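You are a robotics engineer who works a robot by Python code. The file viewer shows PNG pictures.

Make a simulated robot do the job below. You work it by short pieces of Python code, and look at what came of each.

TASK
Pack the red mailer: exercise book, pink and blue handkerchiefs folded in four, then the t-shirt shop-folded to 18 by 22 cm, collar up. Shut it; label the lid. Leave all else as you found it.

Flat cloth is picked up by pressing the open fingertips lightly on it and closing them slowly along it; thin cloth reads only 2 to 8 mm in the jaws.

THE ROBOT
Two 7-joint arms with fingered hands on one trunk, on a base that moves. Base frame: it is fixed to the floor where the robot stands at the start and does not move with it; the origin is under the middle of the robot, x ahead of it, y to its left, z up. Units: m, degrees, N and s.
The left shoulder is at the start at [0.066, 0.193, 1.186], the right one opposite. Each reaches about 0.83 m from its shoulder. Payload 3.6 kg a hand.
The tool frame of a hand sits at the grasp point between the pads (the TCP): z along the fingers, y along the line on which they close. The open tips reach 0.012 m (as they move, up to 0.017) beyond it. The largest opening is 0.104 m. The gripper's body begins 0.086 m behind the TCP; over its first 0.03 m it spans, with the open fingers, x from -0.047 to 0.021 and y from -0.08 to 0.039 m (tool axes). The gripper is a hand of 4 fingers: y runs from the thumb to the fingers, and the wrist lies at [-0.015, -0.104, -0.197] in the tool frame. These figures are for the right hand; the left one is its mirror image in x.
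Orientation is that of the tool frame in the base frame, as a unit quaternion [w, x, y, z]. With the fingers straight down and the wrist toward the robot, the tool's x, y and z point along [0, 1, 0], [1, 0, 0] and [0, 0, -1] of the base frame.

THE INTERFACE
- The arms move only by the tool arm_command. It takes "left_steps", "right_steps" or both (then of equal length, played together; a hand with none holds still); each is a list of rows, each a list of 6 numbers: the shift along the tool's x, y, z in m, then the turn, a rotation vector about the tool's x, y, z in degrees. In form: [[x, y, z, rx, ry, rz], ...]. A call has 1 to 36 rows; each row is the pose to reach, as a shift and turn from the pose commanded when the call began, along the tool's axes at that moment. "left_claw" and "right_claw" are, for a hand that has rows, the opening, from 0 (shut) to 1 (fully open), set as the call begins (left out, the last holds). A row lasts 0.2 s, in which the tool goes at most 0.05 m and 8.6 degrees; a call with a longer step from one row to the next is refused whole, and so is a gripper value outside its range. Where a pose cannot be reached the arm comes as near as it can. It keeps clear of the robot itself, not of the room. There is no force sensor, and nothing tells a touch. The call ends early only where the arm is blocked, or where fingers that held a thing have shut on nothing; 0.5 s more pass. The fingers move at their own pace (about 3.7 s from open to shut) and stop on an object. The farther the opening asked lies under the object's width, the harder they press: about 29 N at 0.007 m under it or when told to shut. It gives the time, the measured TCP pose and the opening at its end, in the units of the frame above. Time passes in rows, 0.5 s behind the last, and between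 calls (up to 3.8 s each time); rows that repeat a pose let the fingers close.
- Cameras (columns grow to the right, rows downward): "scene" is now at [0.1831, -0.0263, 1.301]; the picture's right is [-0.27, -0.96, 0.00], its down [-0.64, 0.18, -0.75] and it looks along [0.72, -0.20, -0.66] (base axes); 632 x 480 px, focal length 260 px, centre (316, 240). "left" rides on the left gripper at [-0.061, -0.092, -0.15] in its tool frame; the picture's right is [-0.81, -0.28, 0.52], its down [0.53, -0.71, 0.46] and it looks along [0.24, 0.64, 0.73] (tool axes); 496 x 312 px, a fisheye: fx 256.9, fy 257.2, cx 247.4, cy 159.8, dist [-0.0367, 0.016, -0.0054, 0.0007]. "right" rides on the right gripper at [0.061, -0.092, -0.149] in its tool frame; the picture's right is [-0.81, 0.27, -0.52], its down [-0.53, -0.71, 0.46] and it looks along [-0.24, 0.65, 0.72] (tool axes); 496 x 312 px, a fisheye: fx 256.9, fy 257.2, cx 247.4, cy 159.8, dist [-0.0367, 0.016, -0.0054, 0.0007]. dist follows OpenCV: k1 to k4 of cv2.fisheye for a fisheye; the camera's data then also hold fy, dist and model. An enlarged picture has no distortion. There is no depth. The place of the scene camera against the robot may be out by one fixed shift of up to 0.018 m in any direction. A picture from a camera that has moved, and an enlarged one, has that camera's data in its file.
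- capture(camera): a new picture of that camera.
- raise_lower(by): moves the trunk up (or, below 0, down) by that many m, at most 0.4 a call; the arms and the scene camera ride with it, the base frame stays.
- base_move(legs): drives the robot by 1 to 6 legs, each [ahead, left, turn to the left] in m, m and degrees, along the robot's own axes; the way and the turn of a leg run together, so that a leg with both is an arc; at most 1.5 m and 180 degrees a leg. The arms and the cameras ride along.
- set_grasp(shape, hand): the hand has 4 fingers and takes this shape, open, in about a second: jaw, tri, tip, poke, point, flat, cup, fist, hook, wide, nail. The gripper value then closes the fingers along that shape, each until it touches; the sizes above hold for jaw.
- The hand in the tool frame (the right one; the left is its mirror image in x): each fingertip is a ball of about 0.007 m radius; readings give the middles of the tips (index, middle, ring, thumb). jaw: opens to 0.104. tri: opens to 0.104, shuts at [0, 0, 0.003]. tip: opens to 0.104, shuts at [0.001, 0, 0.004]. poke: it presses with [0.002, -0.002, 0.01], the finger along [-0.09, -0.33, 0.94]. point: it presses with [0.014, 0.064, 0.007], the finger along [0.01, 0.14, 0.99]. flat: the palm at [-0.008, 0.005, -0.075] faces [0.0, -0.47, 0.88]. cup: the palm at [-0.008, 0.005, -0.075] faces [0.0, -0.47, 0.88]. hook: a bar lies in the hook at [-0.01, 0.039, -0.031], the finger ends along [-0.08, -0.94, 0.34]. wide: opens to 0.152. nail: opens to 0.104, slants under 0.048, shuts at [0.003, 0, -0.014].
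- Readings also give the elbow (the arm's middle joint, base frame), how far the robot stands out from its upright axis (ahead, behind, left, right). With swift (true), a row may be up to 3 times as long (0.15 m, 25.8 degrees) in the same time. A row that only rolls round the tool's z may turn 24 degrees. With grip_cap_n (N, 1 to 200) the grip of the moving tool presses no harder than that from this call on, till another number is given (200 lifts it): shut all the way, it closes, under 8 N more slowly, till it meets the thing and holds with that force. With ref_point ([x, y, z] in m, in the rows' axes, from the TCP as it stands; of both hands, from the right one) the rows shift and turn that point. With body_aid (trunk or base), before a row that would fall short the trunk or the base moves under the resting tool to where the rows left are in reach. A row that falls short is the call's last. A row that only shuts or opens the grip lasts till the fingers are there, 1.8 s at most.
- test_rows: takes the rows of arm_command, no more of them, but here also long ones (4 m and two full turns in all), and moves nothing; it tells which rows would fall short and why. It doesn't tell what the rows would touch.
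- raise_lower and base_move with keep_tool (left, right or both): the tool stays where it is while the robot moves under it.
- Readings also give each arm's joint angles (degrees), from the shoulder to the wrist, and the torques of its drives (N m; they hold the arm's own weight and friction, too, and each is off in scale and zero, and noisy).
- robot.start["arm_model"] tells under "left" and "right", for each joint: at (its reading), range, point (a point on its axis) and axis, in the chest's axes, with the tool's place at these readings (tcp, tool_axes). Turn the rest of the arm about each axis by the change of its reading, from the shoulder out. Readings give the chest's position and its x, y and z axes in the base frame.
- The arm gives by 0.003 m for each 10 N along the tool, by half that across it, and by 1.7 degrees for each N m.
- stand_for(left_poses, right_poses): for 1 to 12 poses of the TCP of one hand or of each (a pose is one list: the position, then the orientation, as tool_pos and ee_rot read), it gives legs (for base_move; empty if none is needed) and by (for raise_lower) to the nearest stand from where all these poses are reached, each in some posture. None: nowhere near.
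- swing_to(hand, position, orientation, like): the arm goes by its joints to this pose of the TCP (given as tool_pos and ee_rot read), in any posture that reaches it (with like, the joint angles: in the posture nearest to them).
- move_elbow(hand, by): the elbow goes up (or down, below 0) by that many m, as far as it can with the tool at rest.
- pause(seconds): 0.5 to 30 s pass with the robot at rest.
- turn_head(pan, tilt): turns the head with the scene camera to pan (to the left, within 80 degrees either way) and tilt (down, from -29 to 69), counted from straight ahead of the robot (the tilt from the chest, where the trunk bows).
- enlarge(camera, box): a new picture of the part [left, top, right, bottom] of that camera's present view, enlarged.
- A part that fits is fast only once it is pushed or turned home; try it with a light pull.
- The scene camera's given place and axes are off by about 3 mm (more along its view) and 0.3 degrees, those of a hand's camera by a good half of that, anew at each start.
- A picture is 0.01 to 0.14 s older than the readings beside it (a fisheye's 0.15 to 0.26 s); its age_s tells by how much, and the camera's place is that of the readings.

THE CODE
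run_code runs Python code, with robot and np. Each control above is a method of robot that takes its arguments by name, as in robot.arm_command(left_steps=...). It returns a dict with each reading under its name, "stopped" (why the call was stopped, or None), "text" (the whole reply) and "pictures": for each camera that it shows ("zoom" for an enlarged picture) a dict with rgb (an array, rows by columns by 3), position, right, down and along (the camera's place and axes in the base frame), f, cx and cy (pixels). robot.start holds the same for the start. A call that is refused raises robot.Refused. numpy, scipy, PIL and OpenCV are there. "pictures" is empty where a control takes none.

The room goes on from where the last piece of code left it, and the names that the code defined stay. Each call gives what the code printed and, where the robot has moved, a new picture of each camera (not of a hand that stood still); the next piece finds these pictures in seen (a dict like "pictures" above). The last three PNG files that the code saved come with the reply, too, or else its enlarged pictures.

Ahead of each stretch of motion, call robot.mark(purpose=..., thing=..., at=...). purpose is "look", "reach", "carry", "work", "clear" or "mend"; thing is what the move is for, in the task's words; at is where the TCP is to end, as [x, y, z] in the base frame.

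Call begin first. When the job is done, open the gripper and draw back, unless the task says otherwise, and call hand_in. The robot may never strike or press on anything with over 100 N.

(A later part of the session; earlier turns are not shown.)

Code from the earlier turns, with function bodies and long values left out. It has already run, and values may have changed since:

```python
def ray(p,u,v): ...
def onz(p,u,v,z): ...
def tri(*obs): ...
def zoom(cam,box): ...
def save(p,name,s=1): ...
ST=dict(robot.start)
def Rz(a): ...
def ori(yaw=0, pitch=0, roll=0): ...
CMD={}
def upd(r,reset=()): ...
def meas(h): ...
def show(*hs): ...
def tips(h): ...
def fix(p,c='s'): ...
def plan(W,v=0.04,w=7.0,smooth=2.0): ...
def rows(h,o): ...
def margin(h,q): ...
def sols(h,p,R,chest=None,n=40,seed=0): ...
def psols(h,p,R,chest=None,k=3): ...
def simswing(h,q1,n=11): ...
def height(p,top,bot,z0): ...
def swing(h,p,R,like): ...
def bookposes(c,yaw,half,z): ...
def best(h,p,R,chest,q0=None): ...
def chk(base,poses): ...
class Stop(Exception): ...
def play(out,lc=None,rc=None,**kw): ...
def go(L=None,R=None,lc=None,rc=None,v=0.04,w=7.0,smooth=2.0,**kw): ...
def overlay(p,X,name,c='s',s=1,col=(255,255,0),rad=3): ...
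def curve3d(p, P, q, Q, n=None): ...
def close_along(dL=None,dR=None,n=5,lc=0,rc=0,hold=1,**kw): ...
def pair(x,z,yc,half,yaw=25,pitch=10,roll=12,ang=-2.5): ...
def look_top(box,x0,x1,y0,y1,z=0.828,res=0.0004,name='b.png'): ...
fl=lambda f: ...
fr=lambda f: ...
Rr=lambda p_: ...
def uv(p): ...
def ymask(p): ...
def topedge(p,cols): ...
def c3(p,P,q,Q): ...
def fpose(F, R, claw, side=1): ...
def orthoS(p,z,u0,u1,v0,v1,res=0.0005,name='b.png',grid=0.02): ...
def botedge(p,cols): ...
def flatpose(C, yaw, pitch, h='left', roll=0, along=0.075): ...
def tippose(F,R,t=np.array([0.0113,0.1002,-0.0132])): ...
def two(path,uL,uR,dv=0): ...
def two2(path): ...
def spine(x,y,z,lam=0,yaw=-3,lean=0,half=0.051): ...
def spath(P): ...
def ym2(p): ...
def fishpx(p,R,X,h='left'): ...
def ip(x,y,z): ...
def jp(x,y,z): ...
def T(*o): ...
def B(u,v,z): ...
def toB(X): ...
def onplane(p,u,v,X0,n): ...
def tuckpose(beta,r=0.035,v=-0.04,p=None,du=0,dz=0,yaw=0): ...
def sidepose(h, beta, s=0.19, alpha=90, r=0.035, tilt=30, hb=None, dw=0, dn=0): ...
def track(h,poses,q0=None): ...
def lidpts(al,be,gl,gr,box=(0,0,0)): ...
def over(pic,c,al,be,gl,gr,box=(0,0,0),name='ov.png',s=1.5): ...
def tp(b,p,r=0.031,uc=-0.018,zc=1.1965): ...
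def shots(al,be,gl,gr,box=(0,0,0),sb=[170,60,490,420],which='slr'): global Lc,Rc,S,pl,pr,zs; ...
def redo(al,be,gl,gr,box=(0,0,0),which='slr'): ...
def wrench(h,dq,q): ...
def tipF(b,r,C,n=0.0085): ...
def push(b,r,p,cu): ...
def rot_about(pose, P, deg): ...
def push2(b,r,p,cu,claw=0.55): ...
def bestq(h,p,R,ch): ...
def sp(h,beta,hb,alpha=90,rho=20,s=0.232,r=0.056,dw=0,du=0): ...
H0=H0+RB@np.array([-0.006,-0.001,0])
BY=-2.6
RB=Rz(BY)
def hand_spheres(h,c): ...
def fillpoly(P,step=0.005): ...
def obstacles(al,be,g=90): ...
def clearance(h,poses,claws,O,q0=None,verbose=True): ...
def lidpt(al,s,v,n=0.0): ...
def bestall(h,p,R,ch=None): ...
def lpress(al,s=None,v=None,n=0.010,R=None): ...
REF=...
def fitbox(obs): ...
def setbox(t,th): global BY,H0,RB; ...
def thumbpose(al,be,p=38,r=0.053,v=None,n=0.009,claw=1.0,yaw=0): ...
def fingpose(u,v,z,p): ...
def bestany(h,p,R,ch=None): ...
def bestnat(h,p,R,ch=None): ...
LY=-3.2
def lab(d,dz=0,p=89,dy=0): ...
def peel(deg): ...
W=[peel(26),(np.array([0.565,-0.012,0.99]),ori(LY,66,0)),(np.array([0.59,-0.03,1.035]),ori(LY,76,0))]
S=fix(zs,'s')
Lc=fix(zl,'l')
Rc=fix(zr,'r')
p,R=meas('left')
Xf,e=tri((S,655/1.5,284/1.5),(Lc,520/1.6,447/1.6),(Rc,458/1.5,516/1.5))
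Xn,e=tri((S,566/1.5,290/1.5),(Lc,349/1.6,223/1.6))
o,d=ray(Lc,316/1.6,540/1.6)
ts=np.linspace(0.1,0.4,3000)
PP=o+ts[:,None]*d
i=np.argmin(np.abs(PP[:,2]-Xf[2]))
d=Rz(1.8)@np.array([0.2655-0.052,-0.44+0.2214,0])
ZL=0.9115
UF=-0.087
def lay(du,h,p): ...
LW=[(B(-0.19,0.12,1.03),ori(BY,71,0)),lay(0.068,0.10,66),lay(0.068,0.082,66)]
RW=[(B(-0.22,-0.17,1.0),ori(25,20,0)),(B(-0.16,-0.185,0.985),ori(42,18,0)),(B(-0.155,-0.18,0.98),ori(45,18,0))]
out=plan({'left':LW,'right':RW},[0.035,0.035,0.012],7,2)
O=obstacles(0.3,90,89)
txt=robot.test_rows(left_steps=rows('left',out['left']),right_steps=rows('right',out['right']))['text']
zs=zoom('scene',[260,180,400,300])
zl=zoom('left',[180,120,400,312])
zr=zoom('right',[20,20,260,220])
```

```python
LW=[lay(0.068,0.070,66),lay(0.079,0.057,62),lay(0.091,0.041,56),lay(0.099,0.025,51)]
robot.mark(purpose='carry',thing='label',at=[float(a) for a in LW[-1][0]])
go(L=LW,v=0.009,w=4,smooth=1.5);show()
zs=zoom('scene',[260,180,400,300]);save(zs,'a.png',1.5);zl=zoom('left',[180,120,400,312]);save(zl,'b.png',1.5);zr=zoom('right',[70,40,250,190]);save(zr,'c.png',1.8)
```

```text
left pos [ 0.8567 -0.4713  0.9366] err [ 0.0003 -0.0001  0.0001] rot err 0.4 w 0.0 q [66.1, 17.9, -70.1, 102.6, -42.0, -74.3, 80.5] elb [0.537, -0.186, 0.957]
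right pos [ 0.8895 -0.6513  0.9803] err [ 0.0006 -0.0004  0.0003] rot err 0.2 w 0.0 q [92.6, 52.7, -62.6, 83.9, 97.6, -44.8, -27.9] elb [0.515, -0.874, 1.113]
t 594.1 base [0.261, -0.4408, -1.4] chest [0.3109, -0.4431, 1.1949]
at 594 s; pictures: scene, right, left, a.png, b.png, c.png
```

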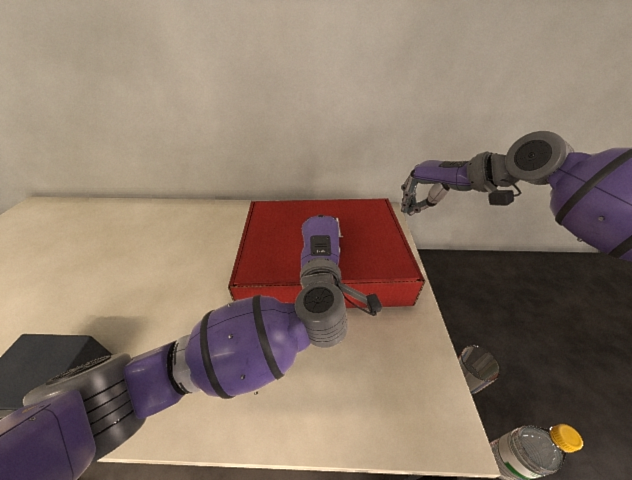

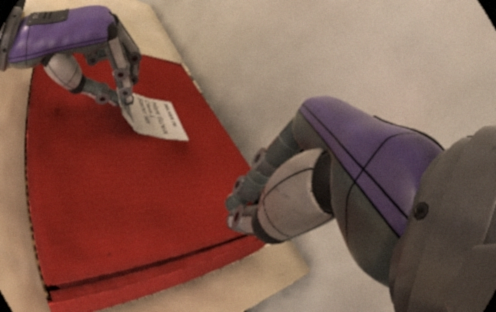

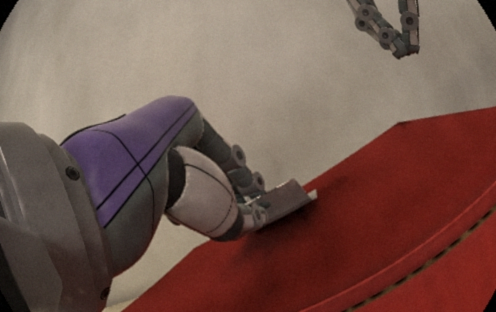

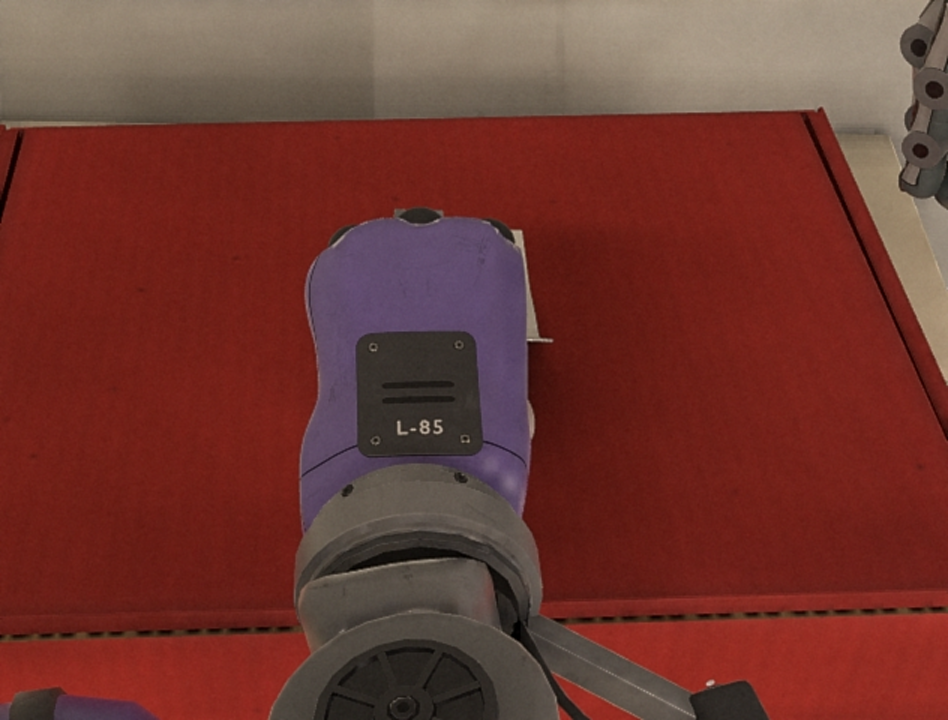

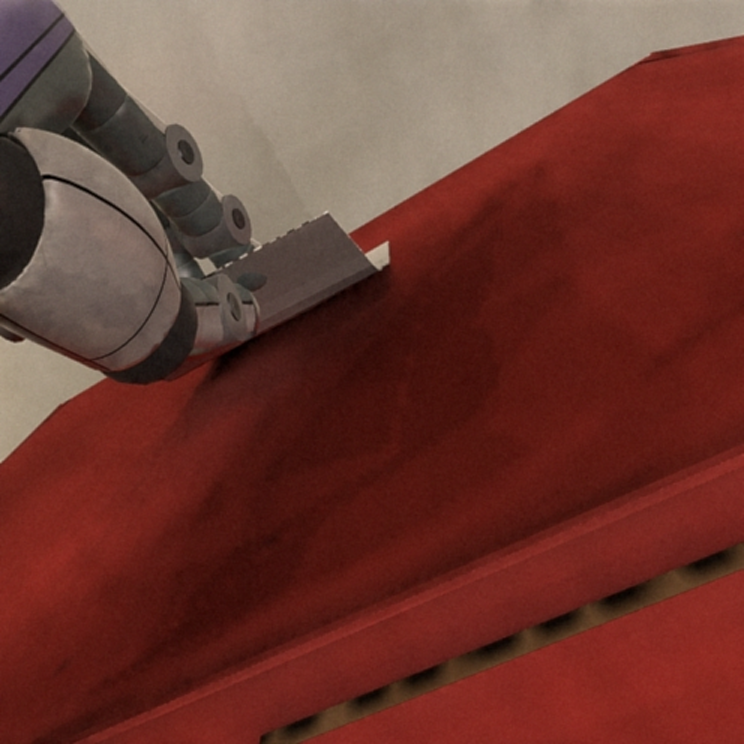

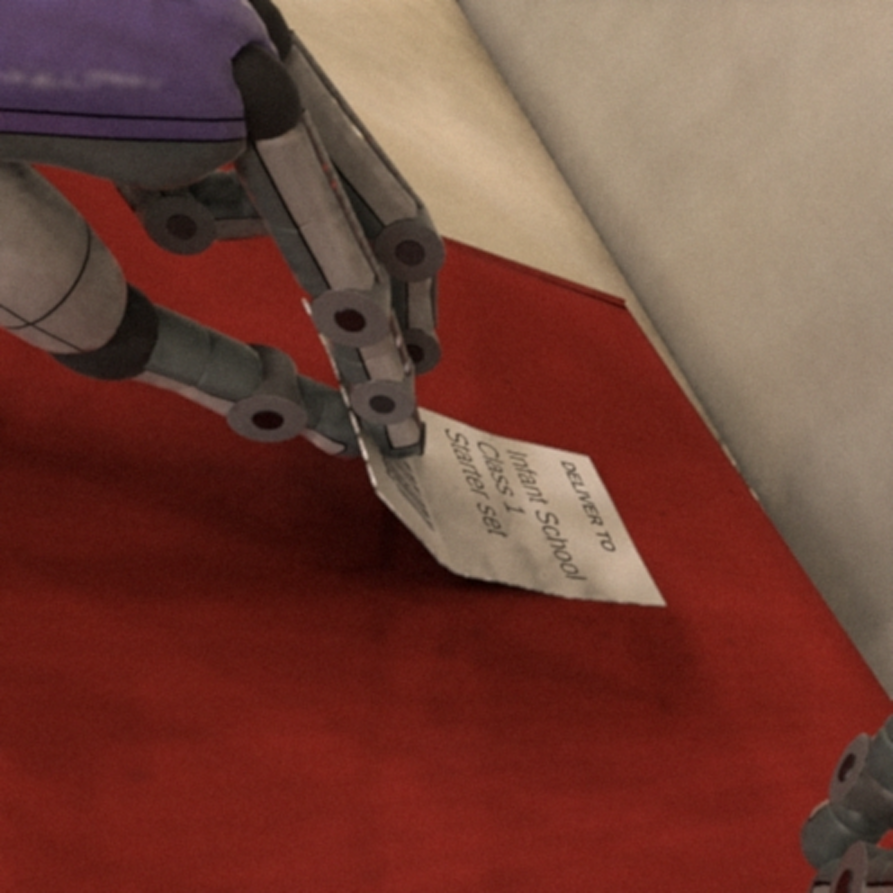

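```python
Rc=fix(zr,'r');S=fix(zs,'s')
for nm,(u,v) in{'farR':(665,604),'farL':(588,456),'j3R':(450,572),'j3L':(420,408)}.items(): print(nm,toB(onz(Rc,u/1.8,v/1.8,0.912)).round(4))
X,e=tri((Rc,665/1.8,604/1.8),(S,523/1.5,230/1.5));print('farR tri',toB(X).round(4),e)
print(np.array(ST['right_fingertips']))
TR_=np.array(ST['right_fingertips'])
def rpress(u,v,dz,R):
    T=TR_@R.T;low=T[:,2].min();c=T[[0,1,3]].mean(0)
    return (B(u,v,0)+np.array([-c[0],-c[1],0.912+0.007+dz-low]),R)
SLh=hand_spheres('left',0);XL=CMD['left'][0]+SLh[:,:3]@CMD['left'][1].T
for yaw,pit,ro in((45,5,0),(55,8,0),(55,15,0),(65,15,0),(45,15,0),(35,8,0)):
    R=ori(yaw,pit,ro);pose=rpress(-0.098,0,0,R);b=bestall('right',*pose)
    SR=hand_spheres('right',0);XR=pose[0]+SR[:,:3]@R.T
    D=np.linalg.norm(XL[:,None]-XR[None],axis=2)-SLh[:,3:]-SR[None,:,3]
    print(yaw,pit,ro,None if b is None else (int(b[0]),b[1].round(0)),'hand gap %.3f'%D.min(),((TR_@R.T)[:,2]-(TR_@R.T)[:,2].min()).round(4))
```

```text
farR [-0.0938 -0.0428  0.912 ]
farL [-0.0901  0.0343  0.912 ]
j3R [-0.1647 -0.0349  0.912 ]
j3L [-0.1495  0.0431  0.912 ]
farR tri [-0.0898 -0.0394  0.9095] [0.0009, 0.0009]
[[ 0.006   0.0038  0.0039]
 [-0.0108  0.0023  0.0027]
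 [-0.0267  0.004   0.0007]
 [ 0.0002 -0.0074  0.0026]]
45 5 0 (41, array([110.,  19., -93.,  58.,  95., -41., -11.])) hand gap 0.029 [0.     0.0011 0.0032 0.0003]
55 8 0 (41, array([109.,  18., -93.,  52., 111., -42., -35.])) hand gap 0.039 [0.0003 0.0013 0.0035 0.    ]
55 15 0 (45, array([106.,  23., -89.,  58., 112., -36., -38.])) hand gap 0.037 [0.0016 0.0024 0.0048 0.    ]
65 15 0 (40, array([103.,  17., -80.,  45., 119., -49., -58.])) hand gap 0.047 [0.0016 0.0024 0.0048 0.    ]
45 15 0 (48, array([104.,  25., -87.,  67.,  88., -32.,  -9.])) hand gap 0.019 [0.0016 0.0024 0.0048 0.    ]
35 8 0 (44, array([107.,  22., -88.,  67.,  73., -40.,  13.])) hand gap 0.016 [0.0003 0.0013 0.0035 0.    ]
at 594 s; pictures: none, as the robot has not moved
```

```python
RPr=ori(45,5,0)
RW=[rpress(-0.115,-0.06,0.04,ori(45,9,0)),rpress(-0.103,-0.002,0.012,RPr),rpress(-0.103,-0.002,-0.003,RPr)]
robot.mark(purpose='work',thing='label',at=[float(a) for a in RW[-1][0]])
go(R=RW,v=[0.035,0.025,0.006],smooth=1.5);show();print([toB(t).round(4) for t in tips('right')])
pL,RL_=CMD['left']
LW=[(pL,RL_),(pL,RL_),(pL+RB@np.array([-0.004,0,0.001]),RL_),(pL+RB@np.array([-0.012,0,0.002]),RL_),(pL+RB@np.array([-0.024,0,0.004]),RL_),(pL+RB@np.array([-0.038,0,0.007]),RL_),(pL+RB@np.array([-0.048,0.003,0.010]),RL_)]
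robot.mark(purpose='clear',thing='label',at=[float(a) for a in LW[-1][0]])
play({'left':LW},lc=0.14);show()
zs=zoom('scene',[260,180,400,300]);save(zs,'a.png',1.5);zl=zoom('left',[180,120,400,312]);save(zl,'b.png',1.5);zr=zoom('right',[100,100,300,312]);save(zr,'c.png',1.5)
```

```text
left pos [ 0.8567 -0.4713  0.9365] err [ 0.0003 -0.0001  0.    ] rot err 0.4 w 0.0 q [66.1, 17.9, -70.2, 102.5, -42.1, -74.2, 80.7] elb [0.537, -0.186, 0.957]
right pos [ 0.9387 -0.4716  0.9212] err [ 0.0002 -0.0003  0.0016] rot err 0.5 w 0.0 q [101.5, 19.4, -75.8, 59.9, 80.2, -48.6, -10.6] elb [0.617, -0.721, 1.114]
t 596.7 base [0.261, -0.4408, -1.4] chest [0.3105, -0.4432, 1.1952]
[array([-0.1059,  0.0055,  0.918 ]), array([-0.0943, -0.0069,  0.9187]), array([-0.0821, -0.0172,  0.9209]), array([-0.1072, -0.0038,  0.9187])]
left pos [ 0.8082 -0.4687  0.9468] err [-0.0002 -0.0001  0.0003] rot err 0.3 w 0.0146 q [63.1, 19.9, -72.3, 112.8, -44.2, -81.3, 77.1] elb [0.523, -0.176, 0.948]
right pos [ 0.9388 -0.4713  0.9205] err [0.0003 0.     0.0009] rot err 0.4 w 0.0 q [101.5, 19.4, -75.8, 59.9, 80.2, -48.5, -10.6] elb [0.617, -0.721, 1.113]
t 599.4 base [0.261, -0.4408, -1.4] chest [0.3107, -0.4431, 1.195]
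at 599 s; pictures: scene, right, left, a.png, b.png, c.png
```

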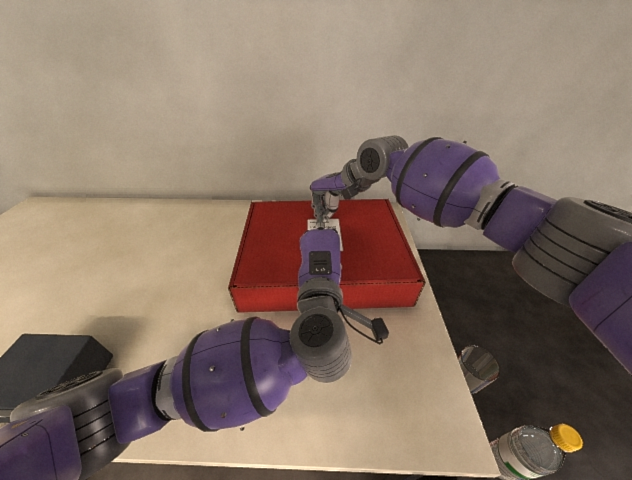

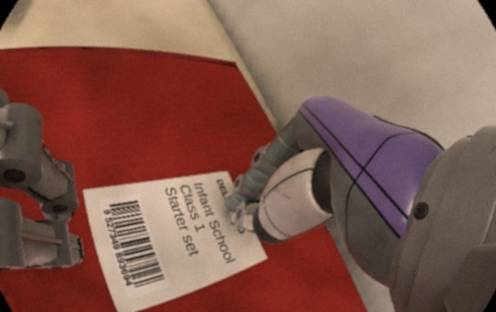

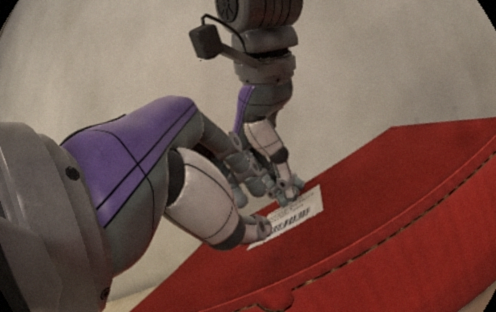

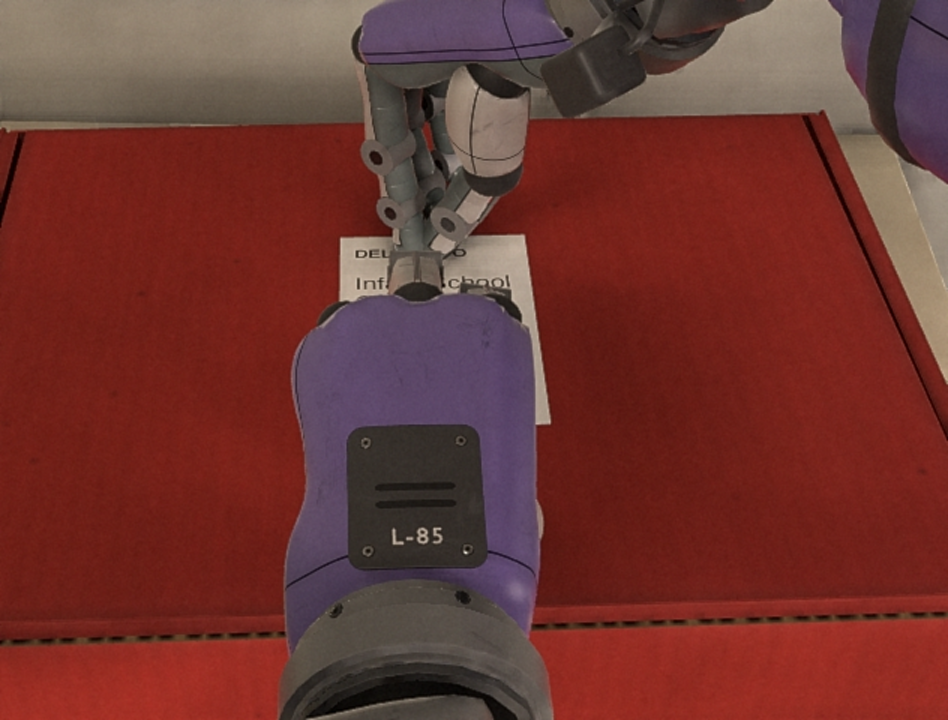

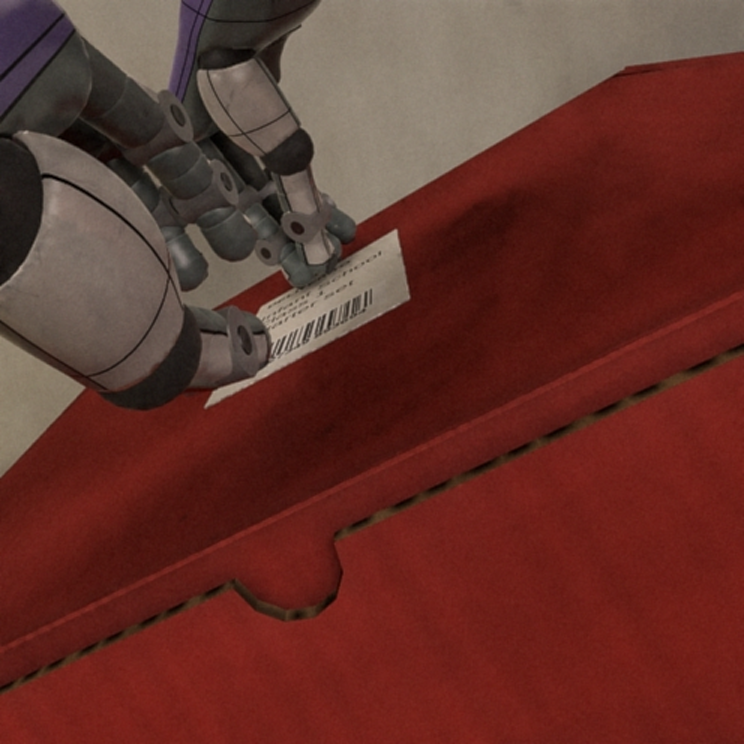

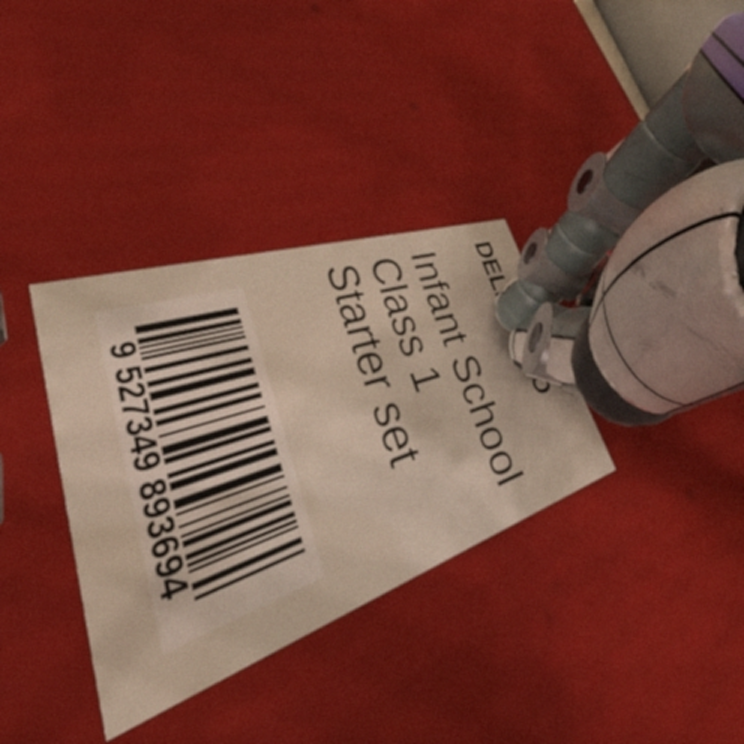

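```python
RLs=ori(-15,22,0)
def lsteady(z): return (B(-0.262,0.095,z+0.007)-RLs@np.array([0,-0.007,0.003]),RLs)
LW=[(B(-0.245,0.06,0.965),ori(-8,33,0)),lsteady(0.928),lsteady(0.9055)]
out=plan({'left':LW},[0.025,0.025,0.007],6,1.5)
O=obstacles(0,90,89);clearance('left',out['left'],0.05,O)
SLh=hand_spheres('left',0);XL=LW[-1][0]+SLh[:,:3]@RLs.T;SR=hand_spheres('right',0)
pe=rpress(-0.198,-0.002,-0.003,RPr);XR=pe[0]+SR[:,:3]@RPr.T;print('gap',(np.linalg.norm(XL[:,None]-XR[None],axis=2)-SLh[:,3:]-SR[None,:,3]).min())
txt=robot.test_rows(left_steps=rows('left',out['left']))['text'];assert 'every row' in txt
robot.mark(purpose='work',thing='red mailer lid',at=[float(a) for a in LW[-1][0]])
play(out,lc=0);show();print([toB(t).round(4) for t in tips('left')],[toB(t).round(4) for t in tips('right')])
save(zoom('scene',[220,190,430,320]),'a.png',1.5)
```

```text
[-0.235  0.008  0.948] lid 24 tuck 25 walls 24 | m (29, 4, array([ 0.52, -0.17,  0.95]))
[-0.238  0.023  0.953] lid 29 tuck 33 walls 33 | m (24, 4, array([ 0.52, -0.15,  0.96]))
[-0.241  0.038  0.958] lid 35 disp 37 | m (20, 4, array([ 0.53, -0.13,  0.97]))
[-0.244  0.054  0.962] lid 39 disp 38 | m (17, 4, array([ 0.53, -0.11,  0.98]))
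[-0.248  0.069  0.958] lid 36 | m (15, 4, array([ 0.53, -0.09,  1.  ]))
[-0.253  0.083  0.948] lid 26 tuck 35 walls 39 | m (15, 4, array([ 0.52, -0.07,  1.01]))
[-0.256  0.092  0.939] lid 18 tuck 26 walls 31 | m (15, 4, array([ 0.52, -0.06,  1.02]))
[-0.257  0.094  0.932] lid 11 tuck 20 walls 25 | m (16, 4, array([ 0.51, -0.06,  1.02]))
[-0.257  0.094  0.926] lid 5 tuck 15 walls 20 | m (16, 4, array([ 0.51, -0.06,  1.01]))
[-0.257  0.094  0.92 ] lid -1 tuck 10 walls 15 | m (17, 4, array([ 0.51, -0.06,  1.01]))
[-0.257  0.094  0.918] lid -3 tuck 8 walls 13 | m (17, 4, array([ 0.51, -0.06,  1.01]))
gap 0.059365909294488504
left pos [ 0.7846 -0.3783  0.9194] err [-0.0003 -0.0001  0.0015] rot err 0.2 w 0.0 q [66.7, 43.4, -59.0, 126.5, 8.7, -69.5, 59.1] elb [0.507, -0.059, 1.01]
right pos [ 0.9385 -0.4715  0.9197] err [ 0.     -0.0002  0.0001] rot err 0.4 w 0.0 q [101.3, 19.4, -75.9, 59.8, 80.2, -48.4, -10.7] elb [0.616, -0.72, 1.113]
t 602.1 base [0.261, -0.4408, -1.4] chest [0.3103, -0.4431, 1.1955]
[array([-0.259 ,  0.0849,  0.9169]), array([-0.2512,  0.1003,  0.9178]), array([-0.2779,  0.1249,  0.9718]), array([-0.2604,  0.0955,  0.9144])] [array([-0.1077,  0.0053,  0.9159]), array([-0.0948, -0.0072,  0.9157]), array([-0.0823, -0.0171,  0.9194]), array([-0.1094, -0.0069,  0.9177])]
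at 602 s; pictures: scene, left, a.png
```

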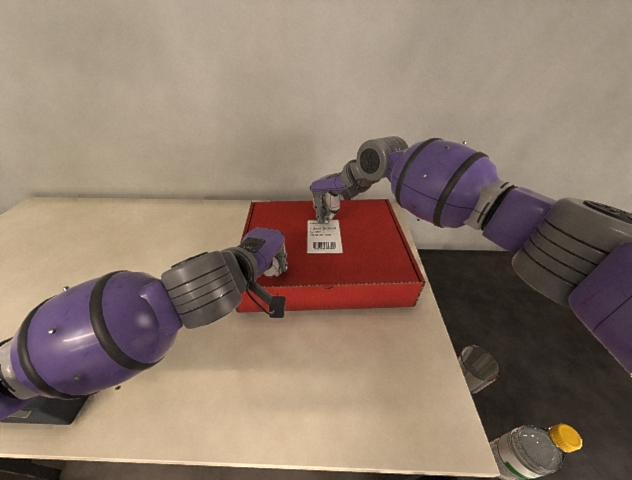

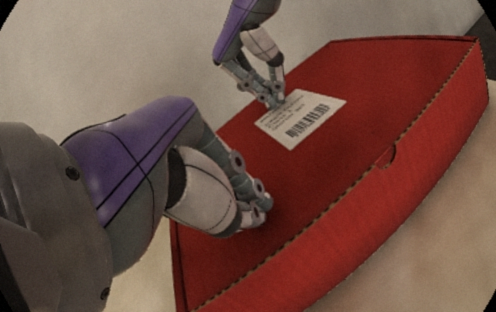

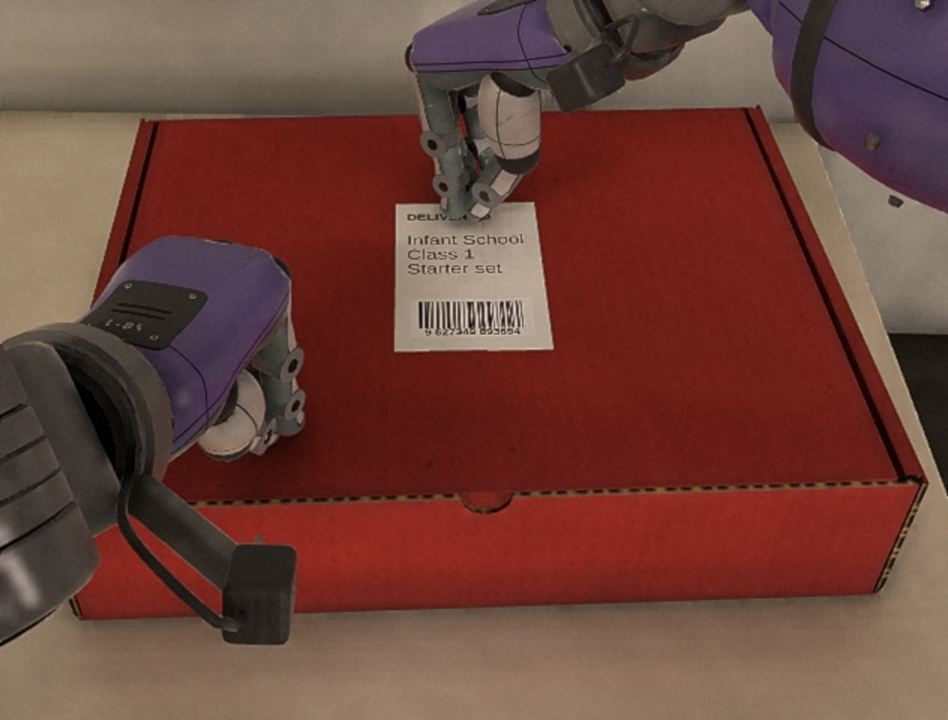

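```python
def rub(u,v,extra=0.003): return rpress(u,v,(0.9095+(u+0.10)*0.014)-0.912-extra,RPr)
RW=[rub(-0.103,-0.002),rub(-0.195,-0.002)]
robot.mark(purpose='work',thing='label',at=[float(a) for a in RW[-1][0]])
go(R=RW,v=[0.002,0.009],smooth=1.5);show();print([toB(t).round(4) for t in tips('right')])
zs=zoom('scene',[220,190,430,320]);save(zs,'a.png',1.5);zl=zoom('left',[220,50,400,190]);save(zl,'b.png',1.5)
```

```text
left pos [ 0.7848 -0.3782  0.9185] err [-0.0001 -0.      0.0006] rot err 0.2 w 0.0 q [66.8, 43.4, -59.0, 126.5, 8.6, -69.5, 59.1] elb [0.507, -0.059, 1.009]
right pos [ 0.8472 -0.4721  0.9166] err [ 0.0007 -0.      0.0009] rot err 0.4 w 0.0 q [98.9, 33.4, -79.7, 91.8, 65.9, -49.2, 13.8] elb [0.585, -0.791, 1.107]
t 605.3 base [0.261, -0.4408, -1.4] chest [0.3106, -0.4432, 1.1949]
[array([-0.1992,  0.0042,  0.9144]), array([-0.1858, -0.0065,  0.9123]), array([-0.1736, -0.017 ,  0.9163]), array([-0.1963, -0.0051,  0.9154])]
at 605 s; pictures: scene, right, a.png, b.png
```

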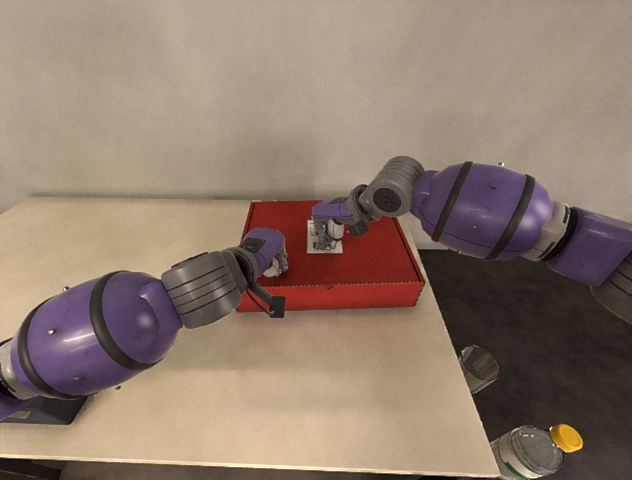

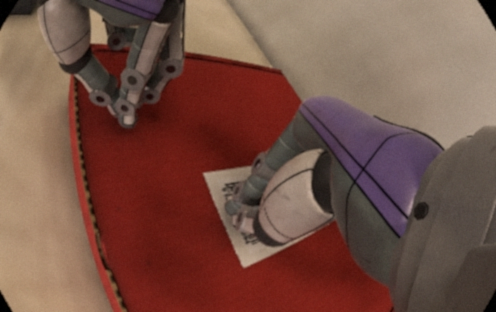

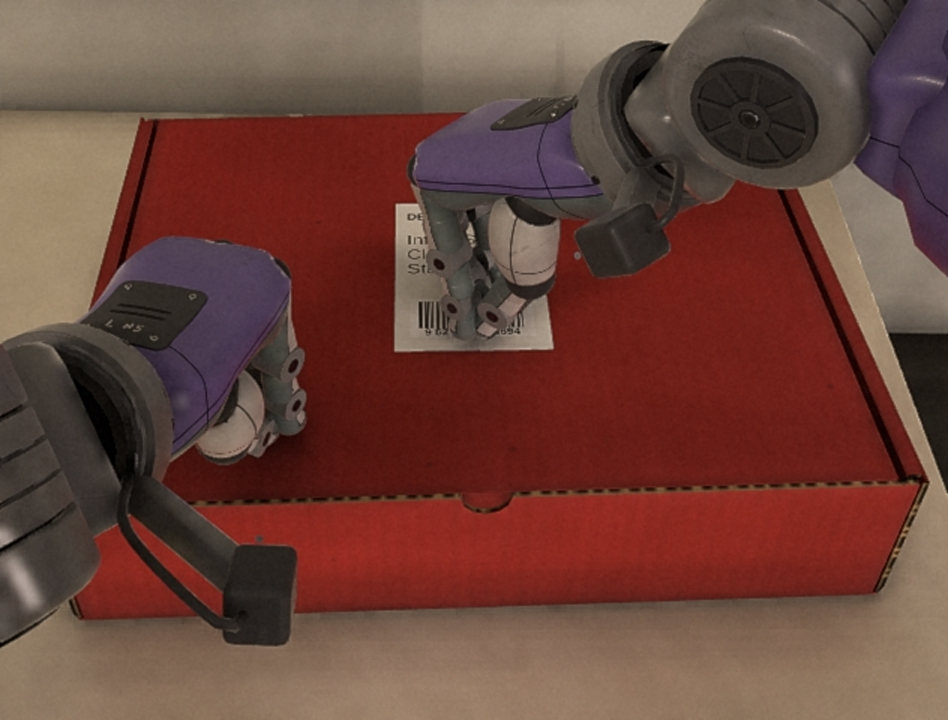

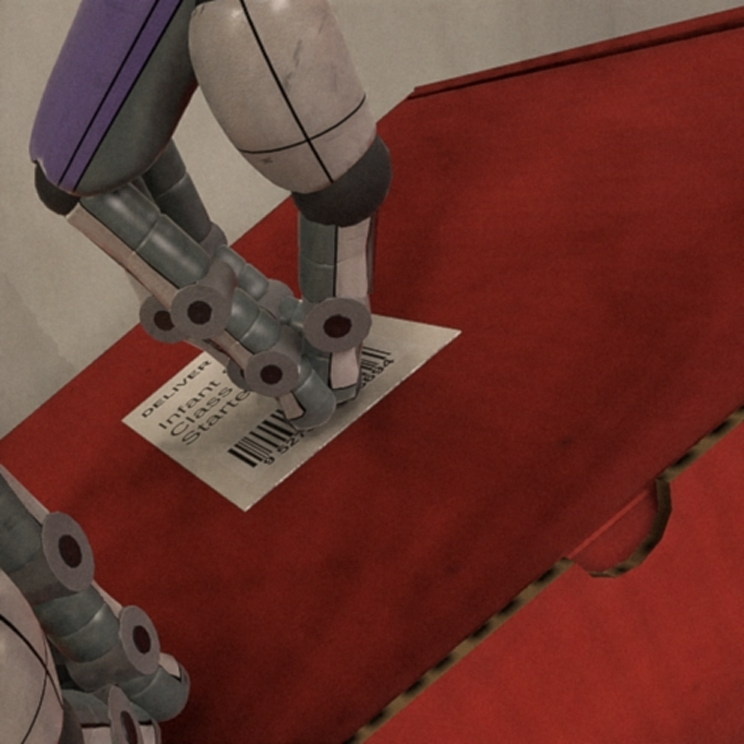

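```python
ex=0.0052
RW=[rub(-0.195,0.023,ex),rub(-0.104,0.023,ex),rub(-0.104,-0.025,ex),rub(-0.195,-0.025,ex)]
LW=[lsteady(0.9035)]*4
robot.mark(purpose='work',thing='label',at=[float(a) for a in RW[-1][0]])
go(L=LW,R=RW,v=[0.008,0.012,0.012,0.012],smooth=1.0);show();print([toB(t).round(4) for t in tips('right')],[toB(t).round(4) for t in tips('left')])
zs=zoom('scene',[220,190,430,320]);save(zs,'a.png',1.5);zl=zoom('left',[220,50,400,190]);save(zl,'b.png',1.5)
```

```text
left pos [ 0.7852 -0.3784  0.9163] err [ 0.0003 -0.0002  0.0004] rot err 0.2 w 0.0 q [66.5, 43.3, -59.1, 126.2, 8.3, -69.2, 59.2] elb [0.507, -0.06, 1.008]
right pos [ 0.8469 -0.4956  0.9149] err [ 0.0002 -0.0005  0.0014] rot err 0.2 w 0.0 q [98.0, 36.5, -78.6, 92.4, 68.1, -48.9, 10.4] elb [0.575, -0.805, 1.106]
t 610.6 base [0.261, -0.4408, -1.4] chest [0.3105, -0.4431, 1.1949]
[array([-0.2   , -0.0201,  0.9119]), array([-0.1864, -0.03  ,  0.9105]), array([-0.1741, -0.0405,  0.9146]), array([-0.1964, -0.0288,  0.9121])] [array([-0.2566,  0.0842,  0.9133]), array([-0.248 ,  0.1004,  0.914 ]), array([-0.277 ,  0.125 ,  0.9706]), array([-0.2593,  0.0955,  0.9118])]
at 611 s; pictures: scene, right, a.png, b.png
```

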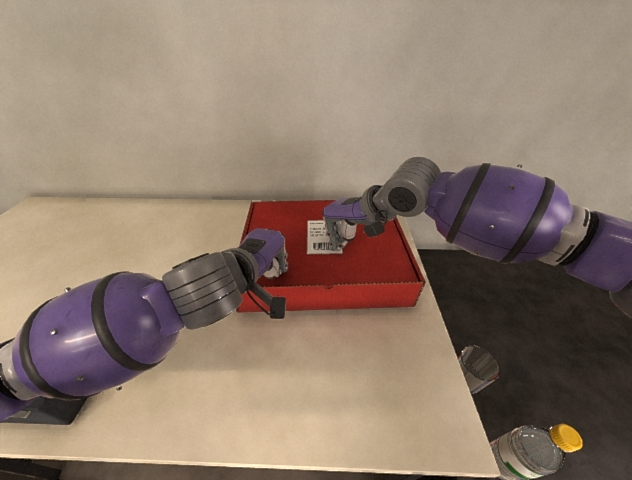

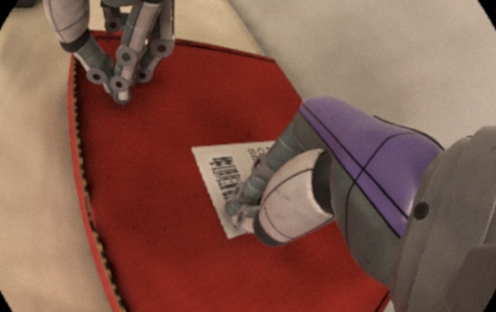

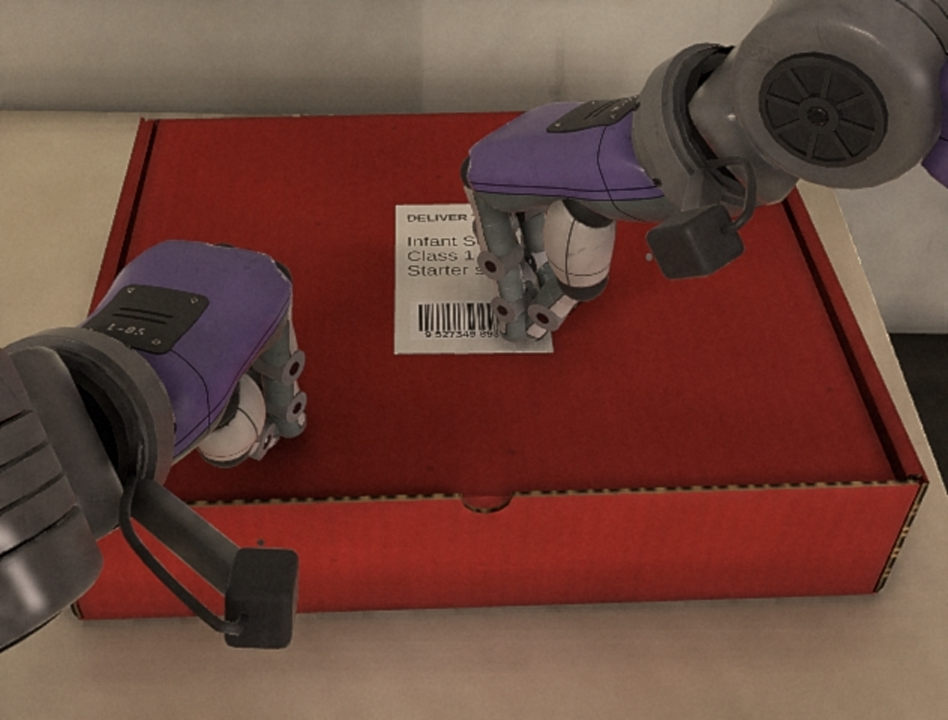

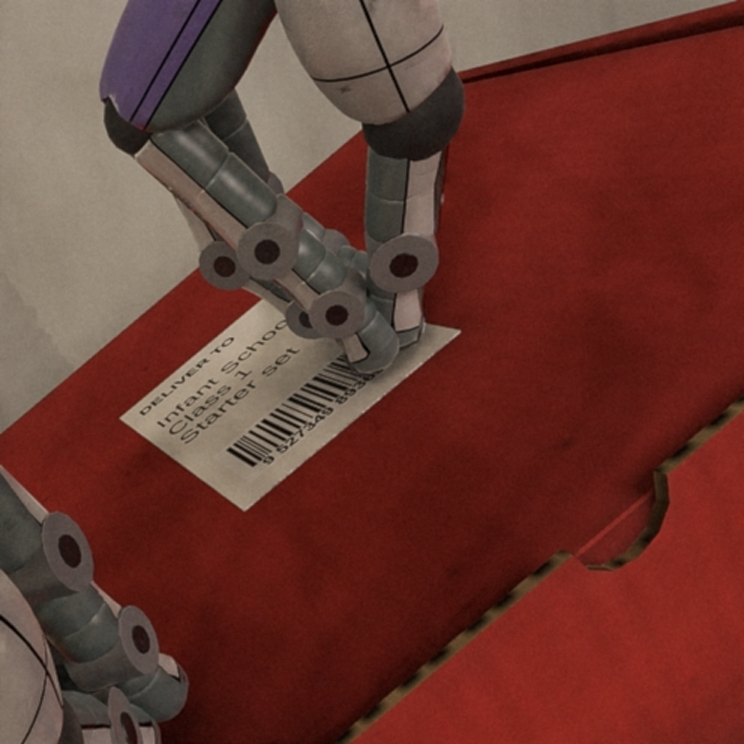

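```python
pL,RL_=CMD['left'];pR,RR_=CMD['right']
LW=[(pL+[0,0,0.035],RL_),(np.array([0.76,-0.17,1.06]),ori(-12,30,0))];RW=[(pR+[0,0,0.035],RR_),(np.array([0.77,-0.72,1.06]),ori(20,28,0))]
out=plan({'left':LW,'right':RW},[0.02,0.035],7,2)
txt=robot.test_rows(left_steps=rows('left',out['left']),right_steps=rows('right',out['right']))['text'];print(txt[:150]);assert 'every row' in txt
robot.mark(purpose='clear',thing='red mailer',at=[0.77,-0.72,1.06])
play(out,lc=1.0,rc=1.0);show()
zs=zoom('scene',[215,185,435,325]);save(zs,'a.png',1.6)
```

```text
every row is in reach
left fingertips at the last pose, as now bent (base frame): [[0.761, -0.18, 1.057], [0.768, -0.162, 1.058], [0.731, -0.138, 1.11
left pos [ 0.7603 -0.1707  1.0598] err [ 0.0003 -0.0007 -0.0002] rot err 0.4 w 0.1009 q [63.2, 95.7, -40.5, 135.9, 33.3, -34.8, 65.2] elb [0.352, 0.061, 1.209]
right pos [ 0.77   -0.72    1.0593] err [ 0.      0.     -0.0007] rot err 0.4 w 0.0971 q [91.6, 88.1, -64.8, 126.7, 58.6, -30.2, 34.8] elb [0.354, -0.948, 1.182]
t 613.5 base [0.261, -0.4408, -1.4] chest [0.3108, -0.4432, 1.1949]
at 614 s; pictures: scene, right, left, a.png
```

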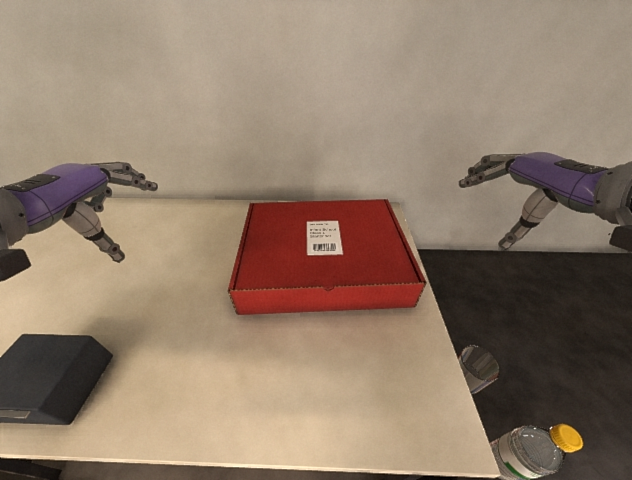

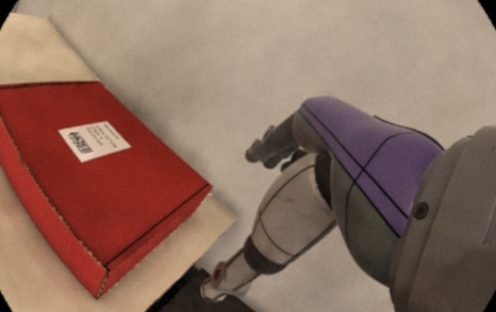

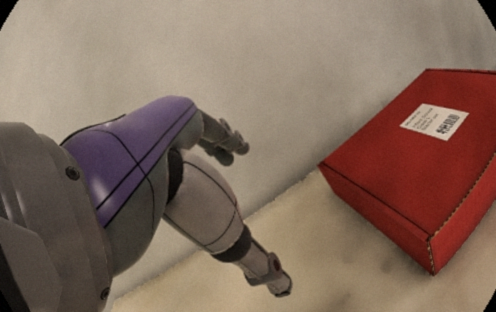

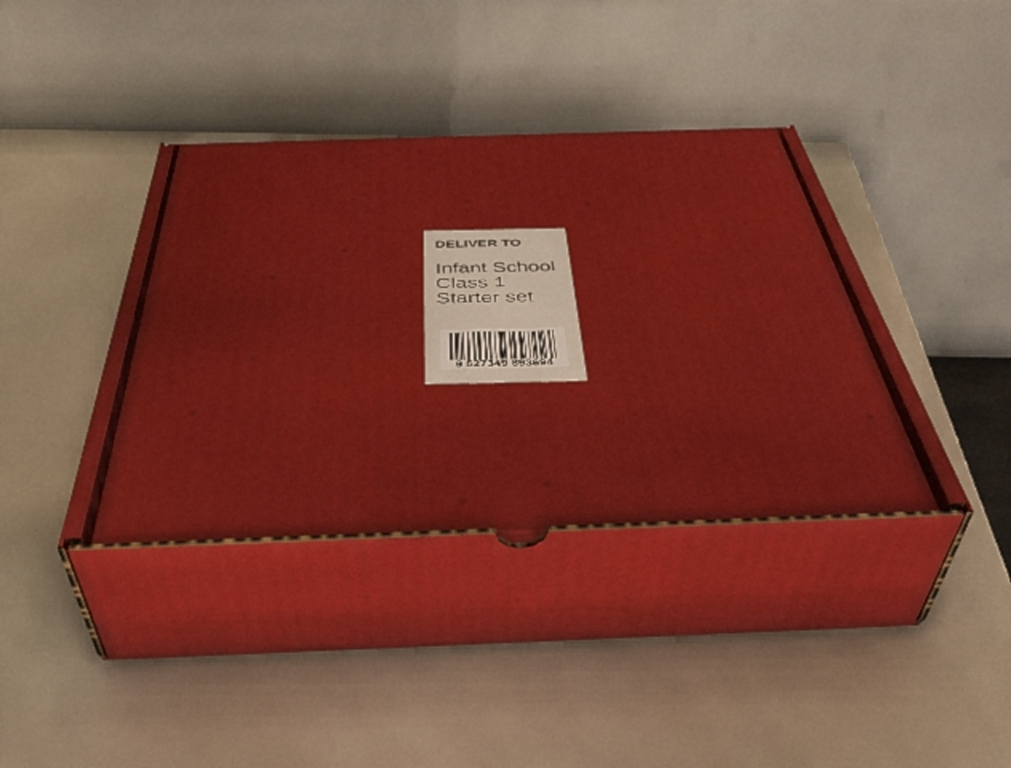

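```python
S=fix(zs,'s');k=1/1.6
t,th=fitbox([(k_,onz(S,u*k,v*k,REF[k_][2])) for k_,u,v in[('FLt',58,547),('FRt',972,510),('FLb',104,659),('FRb',920,623),('notch',522,529)]])
c=H0+RB@np.array([t[0],t[1],0])+Rz(BY+th)@np.array([-0.146,0,0]);c0=np.array([1.0595,-0.4955,0])+Rz(-3)@np.array([-0.146,0,0]);print('mailer centre moved',(c-c0)[:2].round(4),'turned',round(BY+th+3,1))
zr=zoom('right',[40,95,160,190]);save(zr,'b.png',1.5);zl=zoom('left',[385,80,490,165]);save(zl,'c.png',1.5)
zd=zoom('scene',[0,320,130,435]);save(zd,'d.png',1.2)
```

```text
shift [-0.0061  0.0043] yaw 0.94 res [[-0.0002, -0.0002], [0.0005, 0.0002], [0.0012, -0.0013], [0.0005, 0.0013], [-0.002, 0.0]]
mailer centre moved [-0.0234  0.0189] turned 4.4
at 616 s; pictures: b.png, c.png, d.png
```

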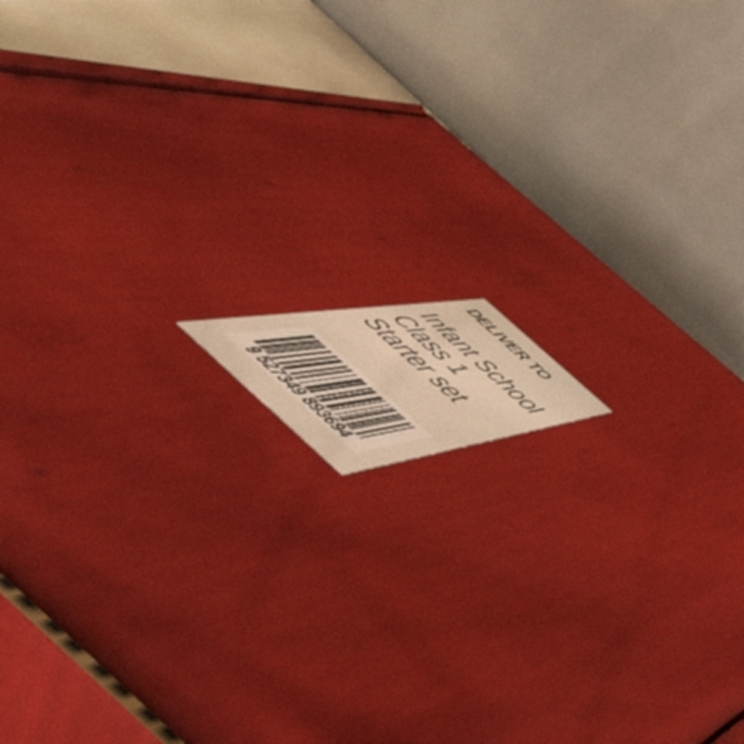

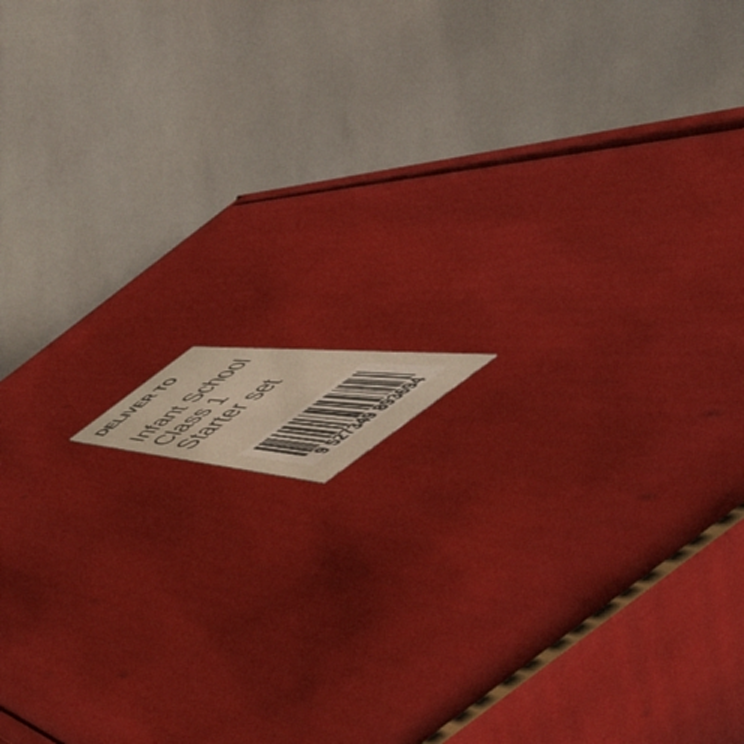

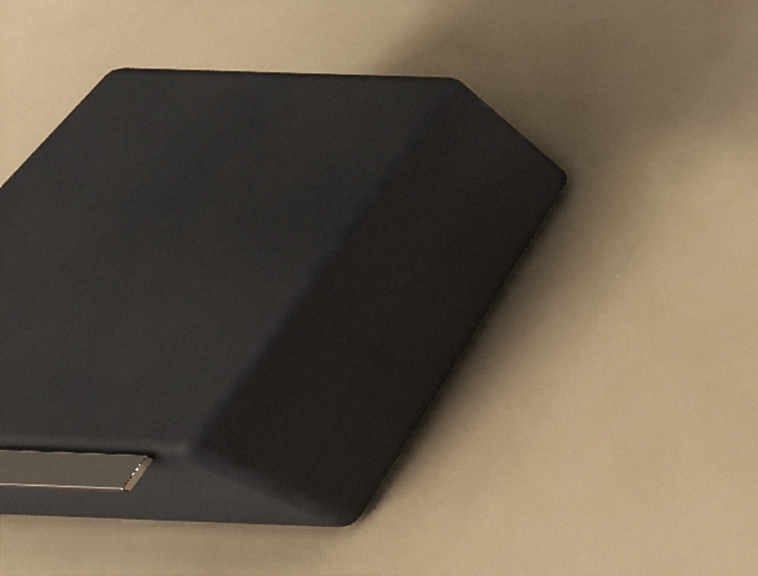

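```python
Rc=fix(zr,'r');Lc=fix(zl,'l');D=fix(zd,'s');P=[]
for nm,s_,r_,l_ in[('farL',(423,230),(484,298),(69,439)),('farR',(566,227),(612,411),(194,347)),('nearR',(588,381),(343,475),(497,354)),('nearL',(426,385),(176,323),(326,483))]:
    X,e=tri((S,s_[0]/1.6,s_[1]/1.6),(Rc,r_[0]/1.5,r_[1]/1.5),(Lc,l_[0]/1.5,l_[1]/1.5));P.append(X);print(nm,X.round(4),e)
P=np.array(P);print('sides',[round(float(np.linalg.norm(P[i]-P[(i+1)%4])),4) for i in range(4)],'centre off lid centre',(P.mean(0)-c)[:2].round(4))
print('dispenser bar corner',onz(D,126/1.2,490/1.2,0.8948).round(4),'was [0.5447,-0.058]; foot',onz(D,348/1.2,525/1.2,0.8235).round(4),'was [0.5533,-0.0678]')
```

```text
farL [ 0.9452 -0.4333  0.9076] [0.001, 0.0016, 0.0013]
farR [ 0.9457 -0.5097  0.9073] [0.0009, 0.0015, 0.0008]
nearR [ 0.8319 -0.5103  0.9048] [0.0006, 0.0016, 0.0014]
nearL [ 0.831  -0.4343  0.9047] [0.0005, 0.0012, 0.001]
sides [0.0764, 0.1139, 0.076, 0.1142] centre off lid centre [-0.0019 -0.0029]
dispenser bar corner [ 0.5459 -0.0585  0.8948] was [0.5447,-0.058]; foot [ 0.5541 -0.0665  0.8235] was [0.5533,-0.0678]
at 616 s; pictures: none, as the robot has not moved
```

Request:
hand_in()

```text
Handed in.
```

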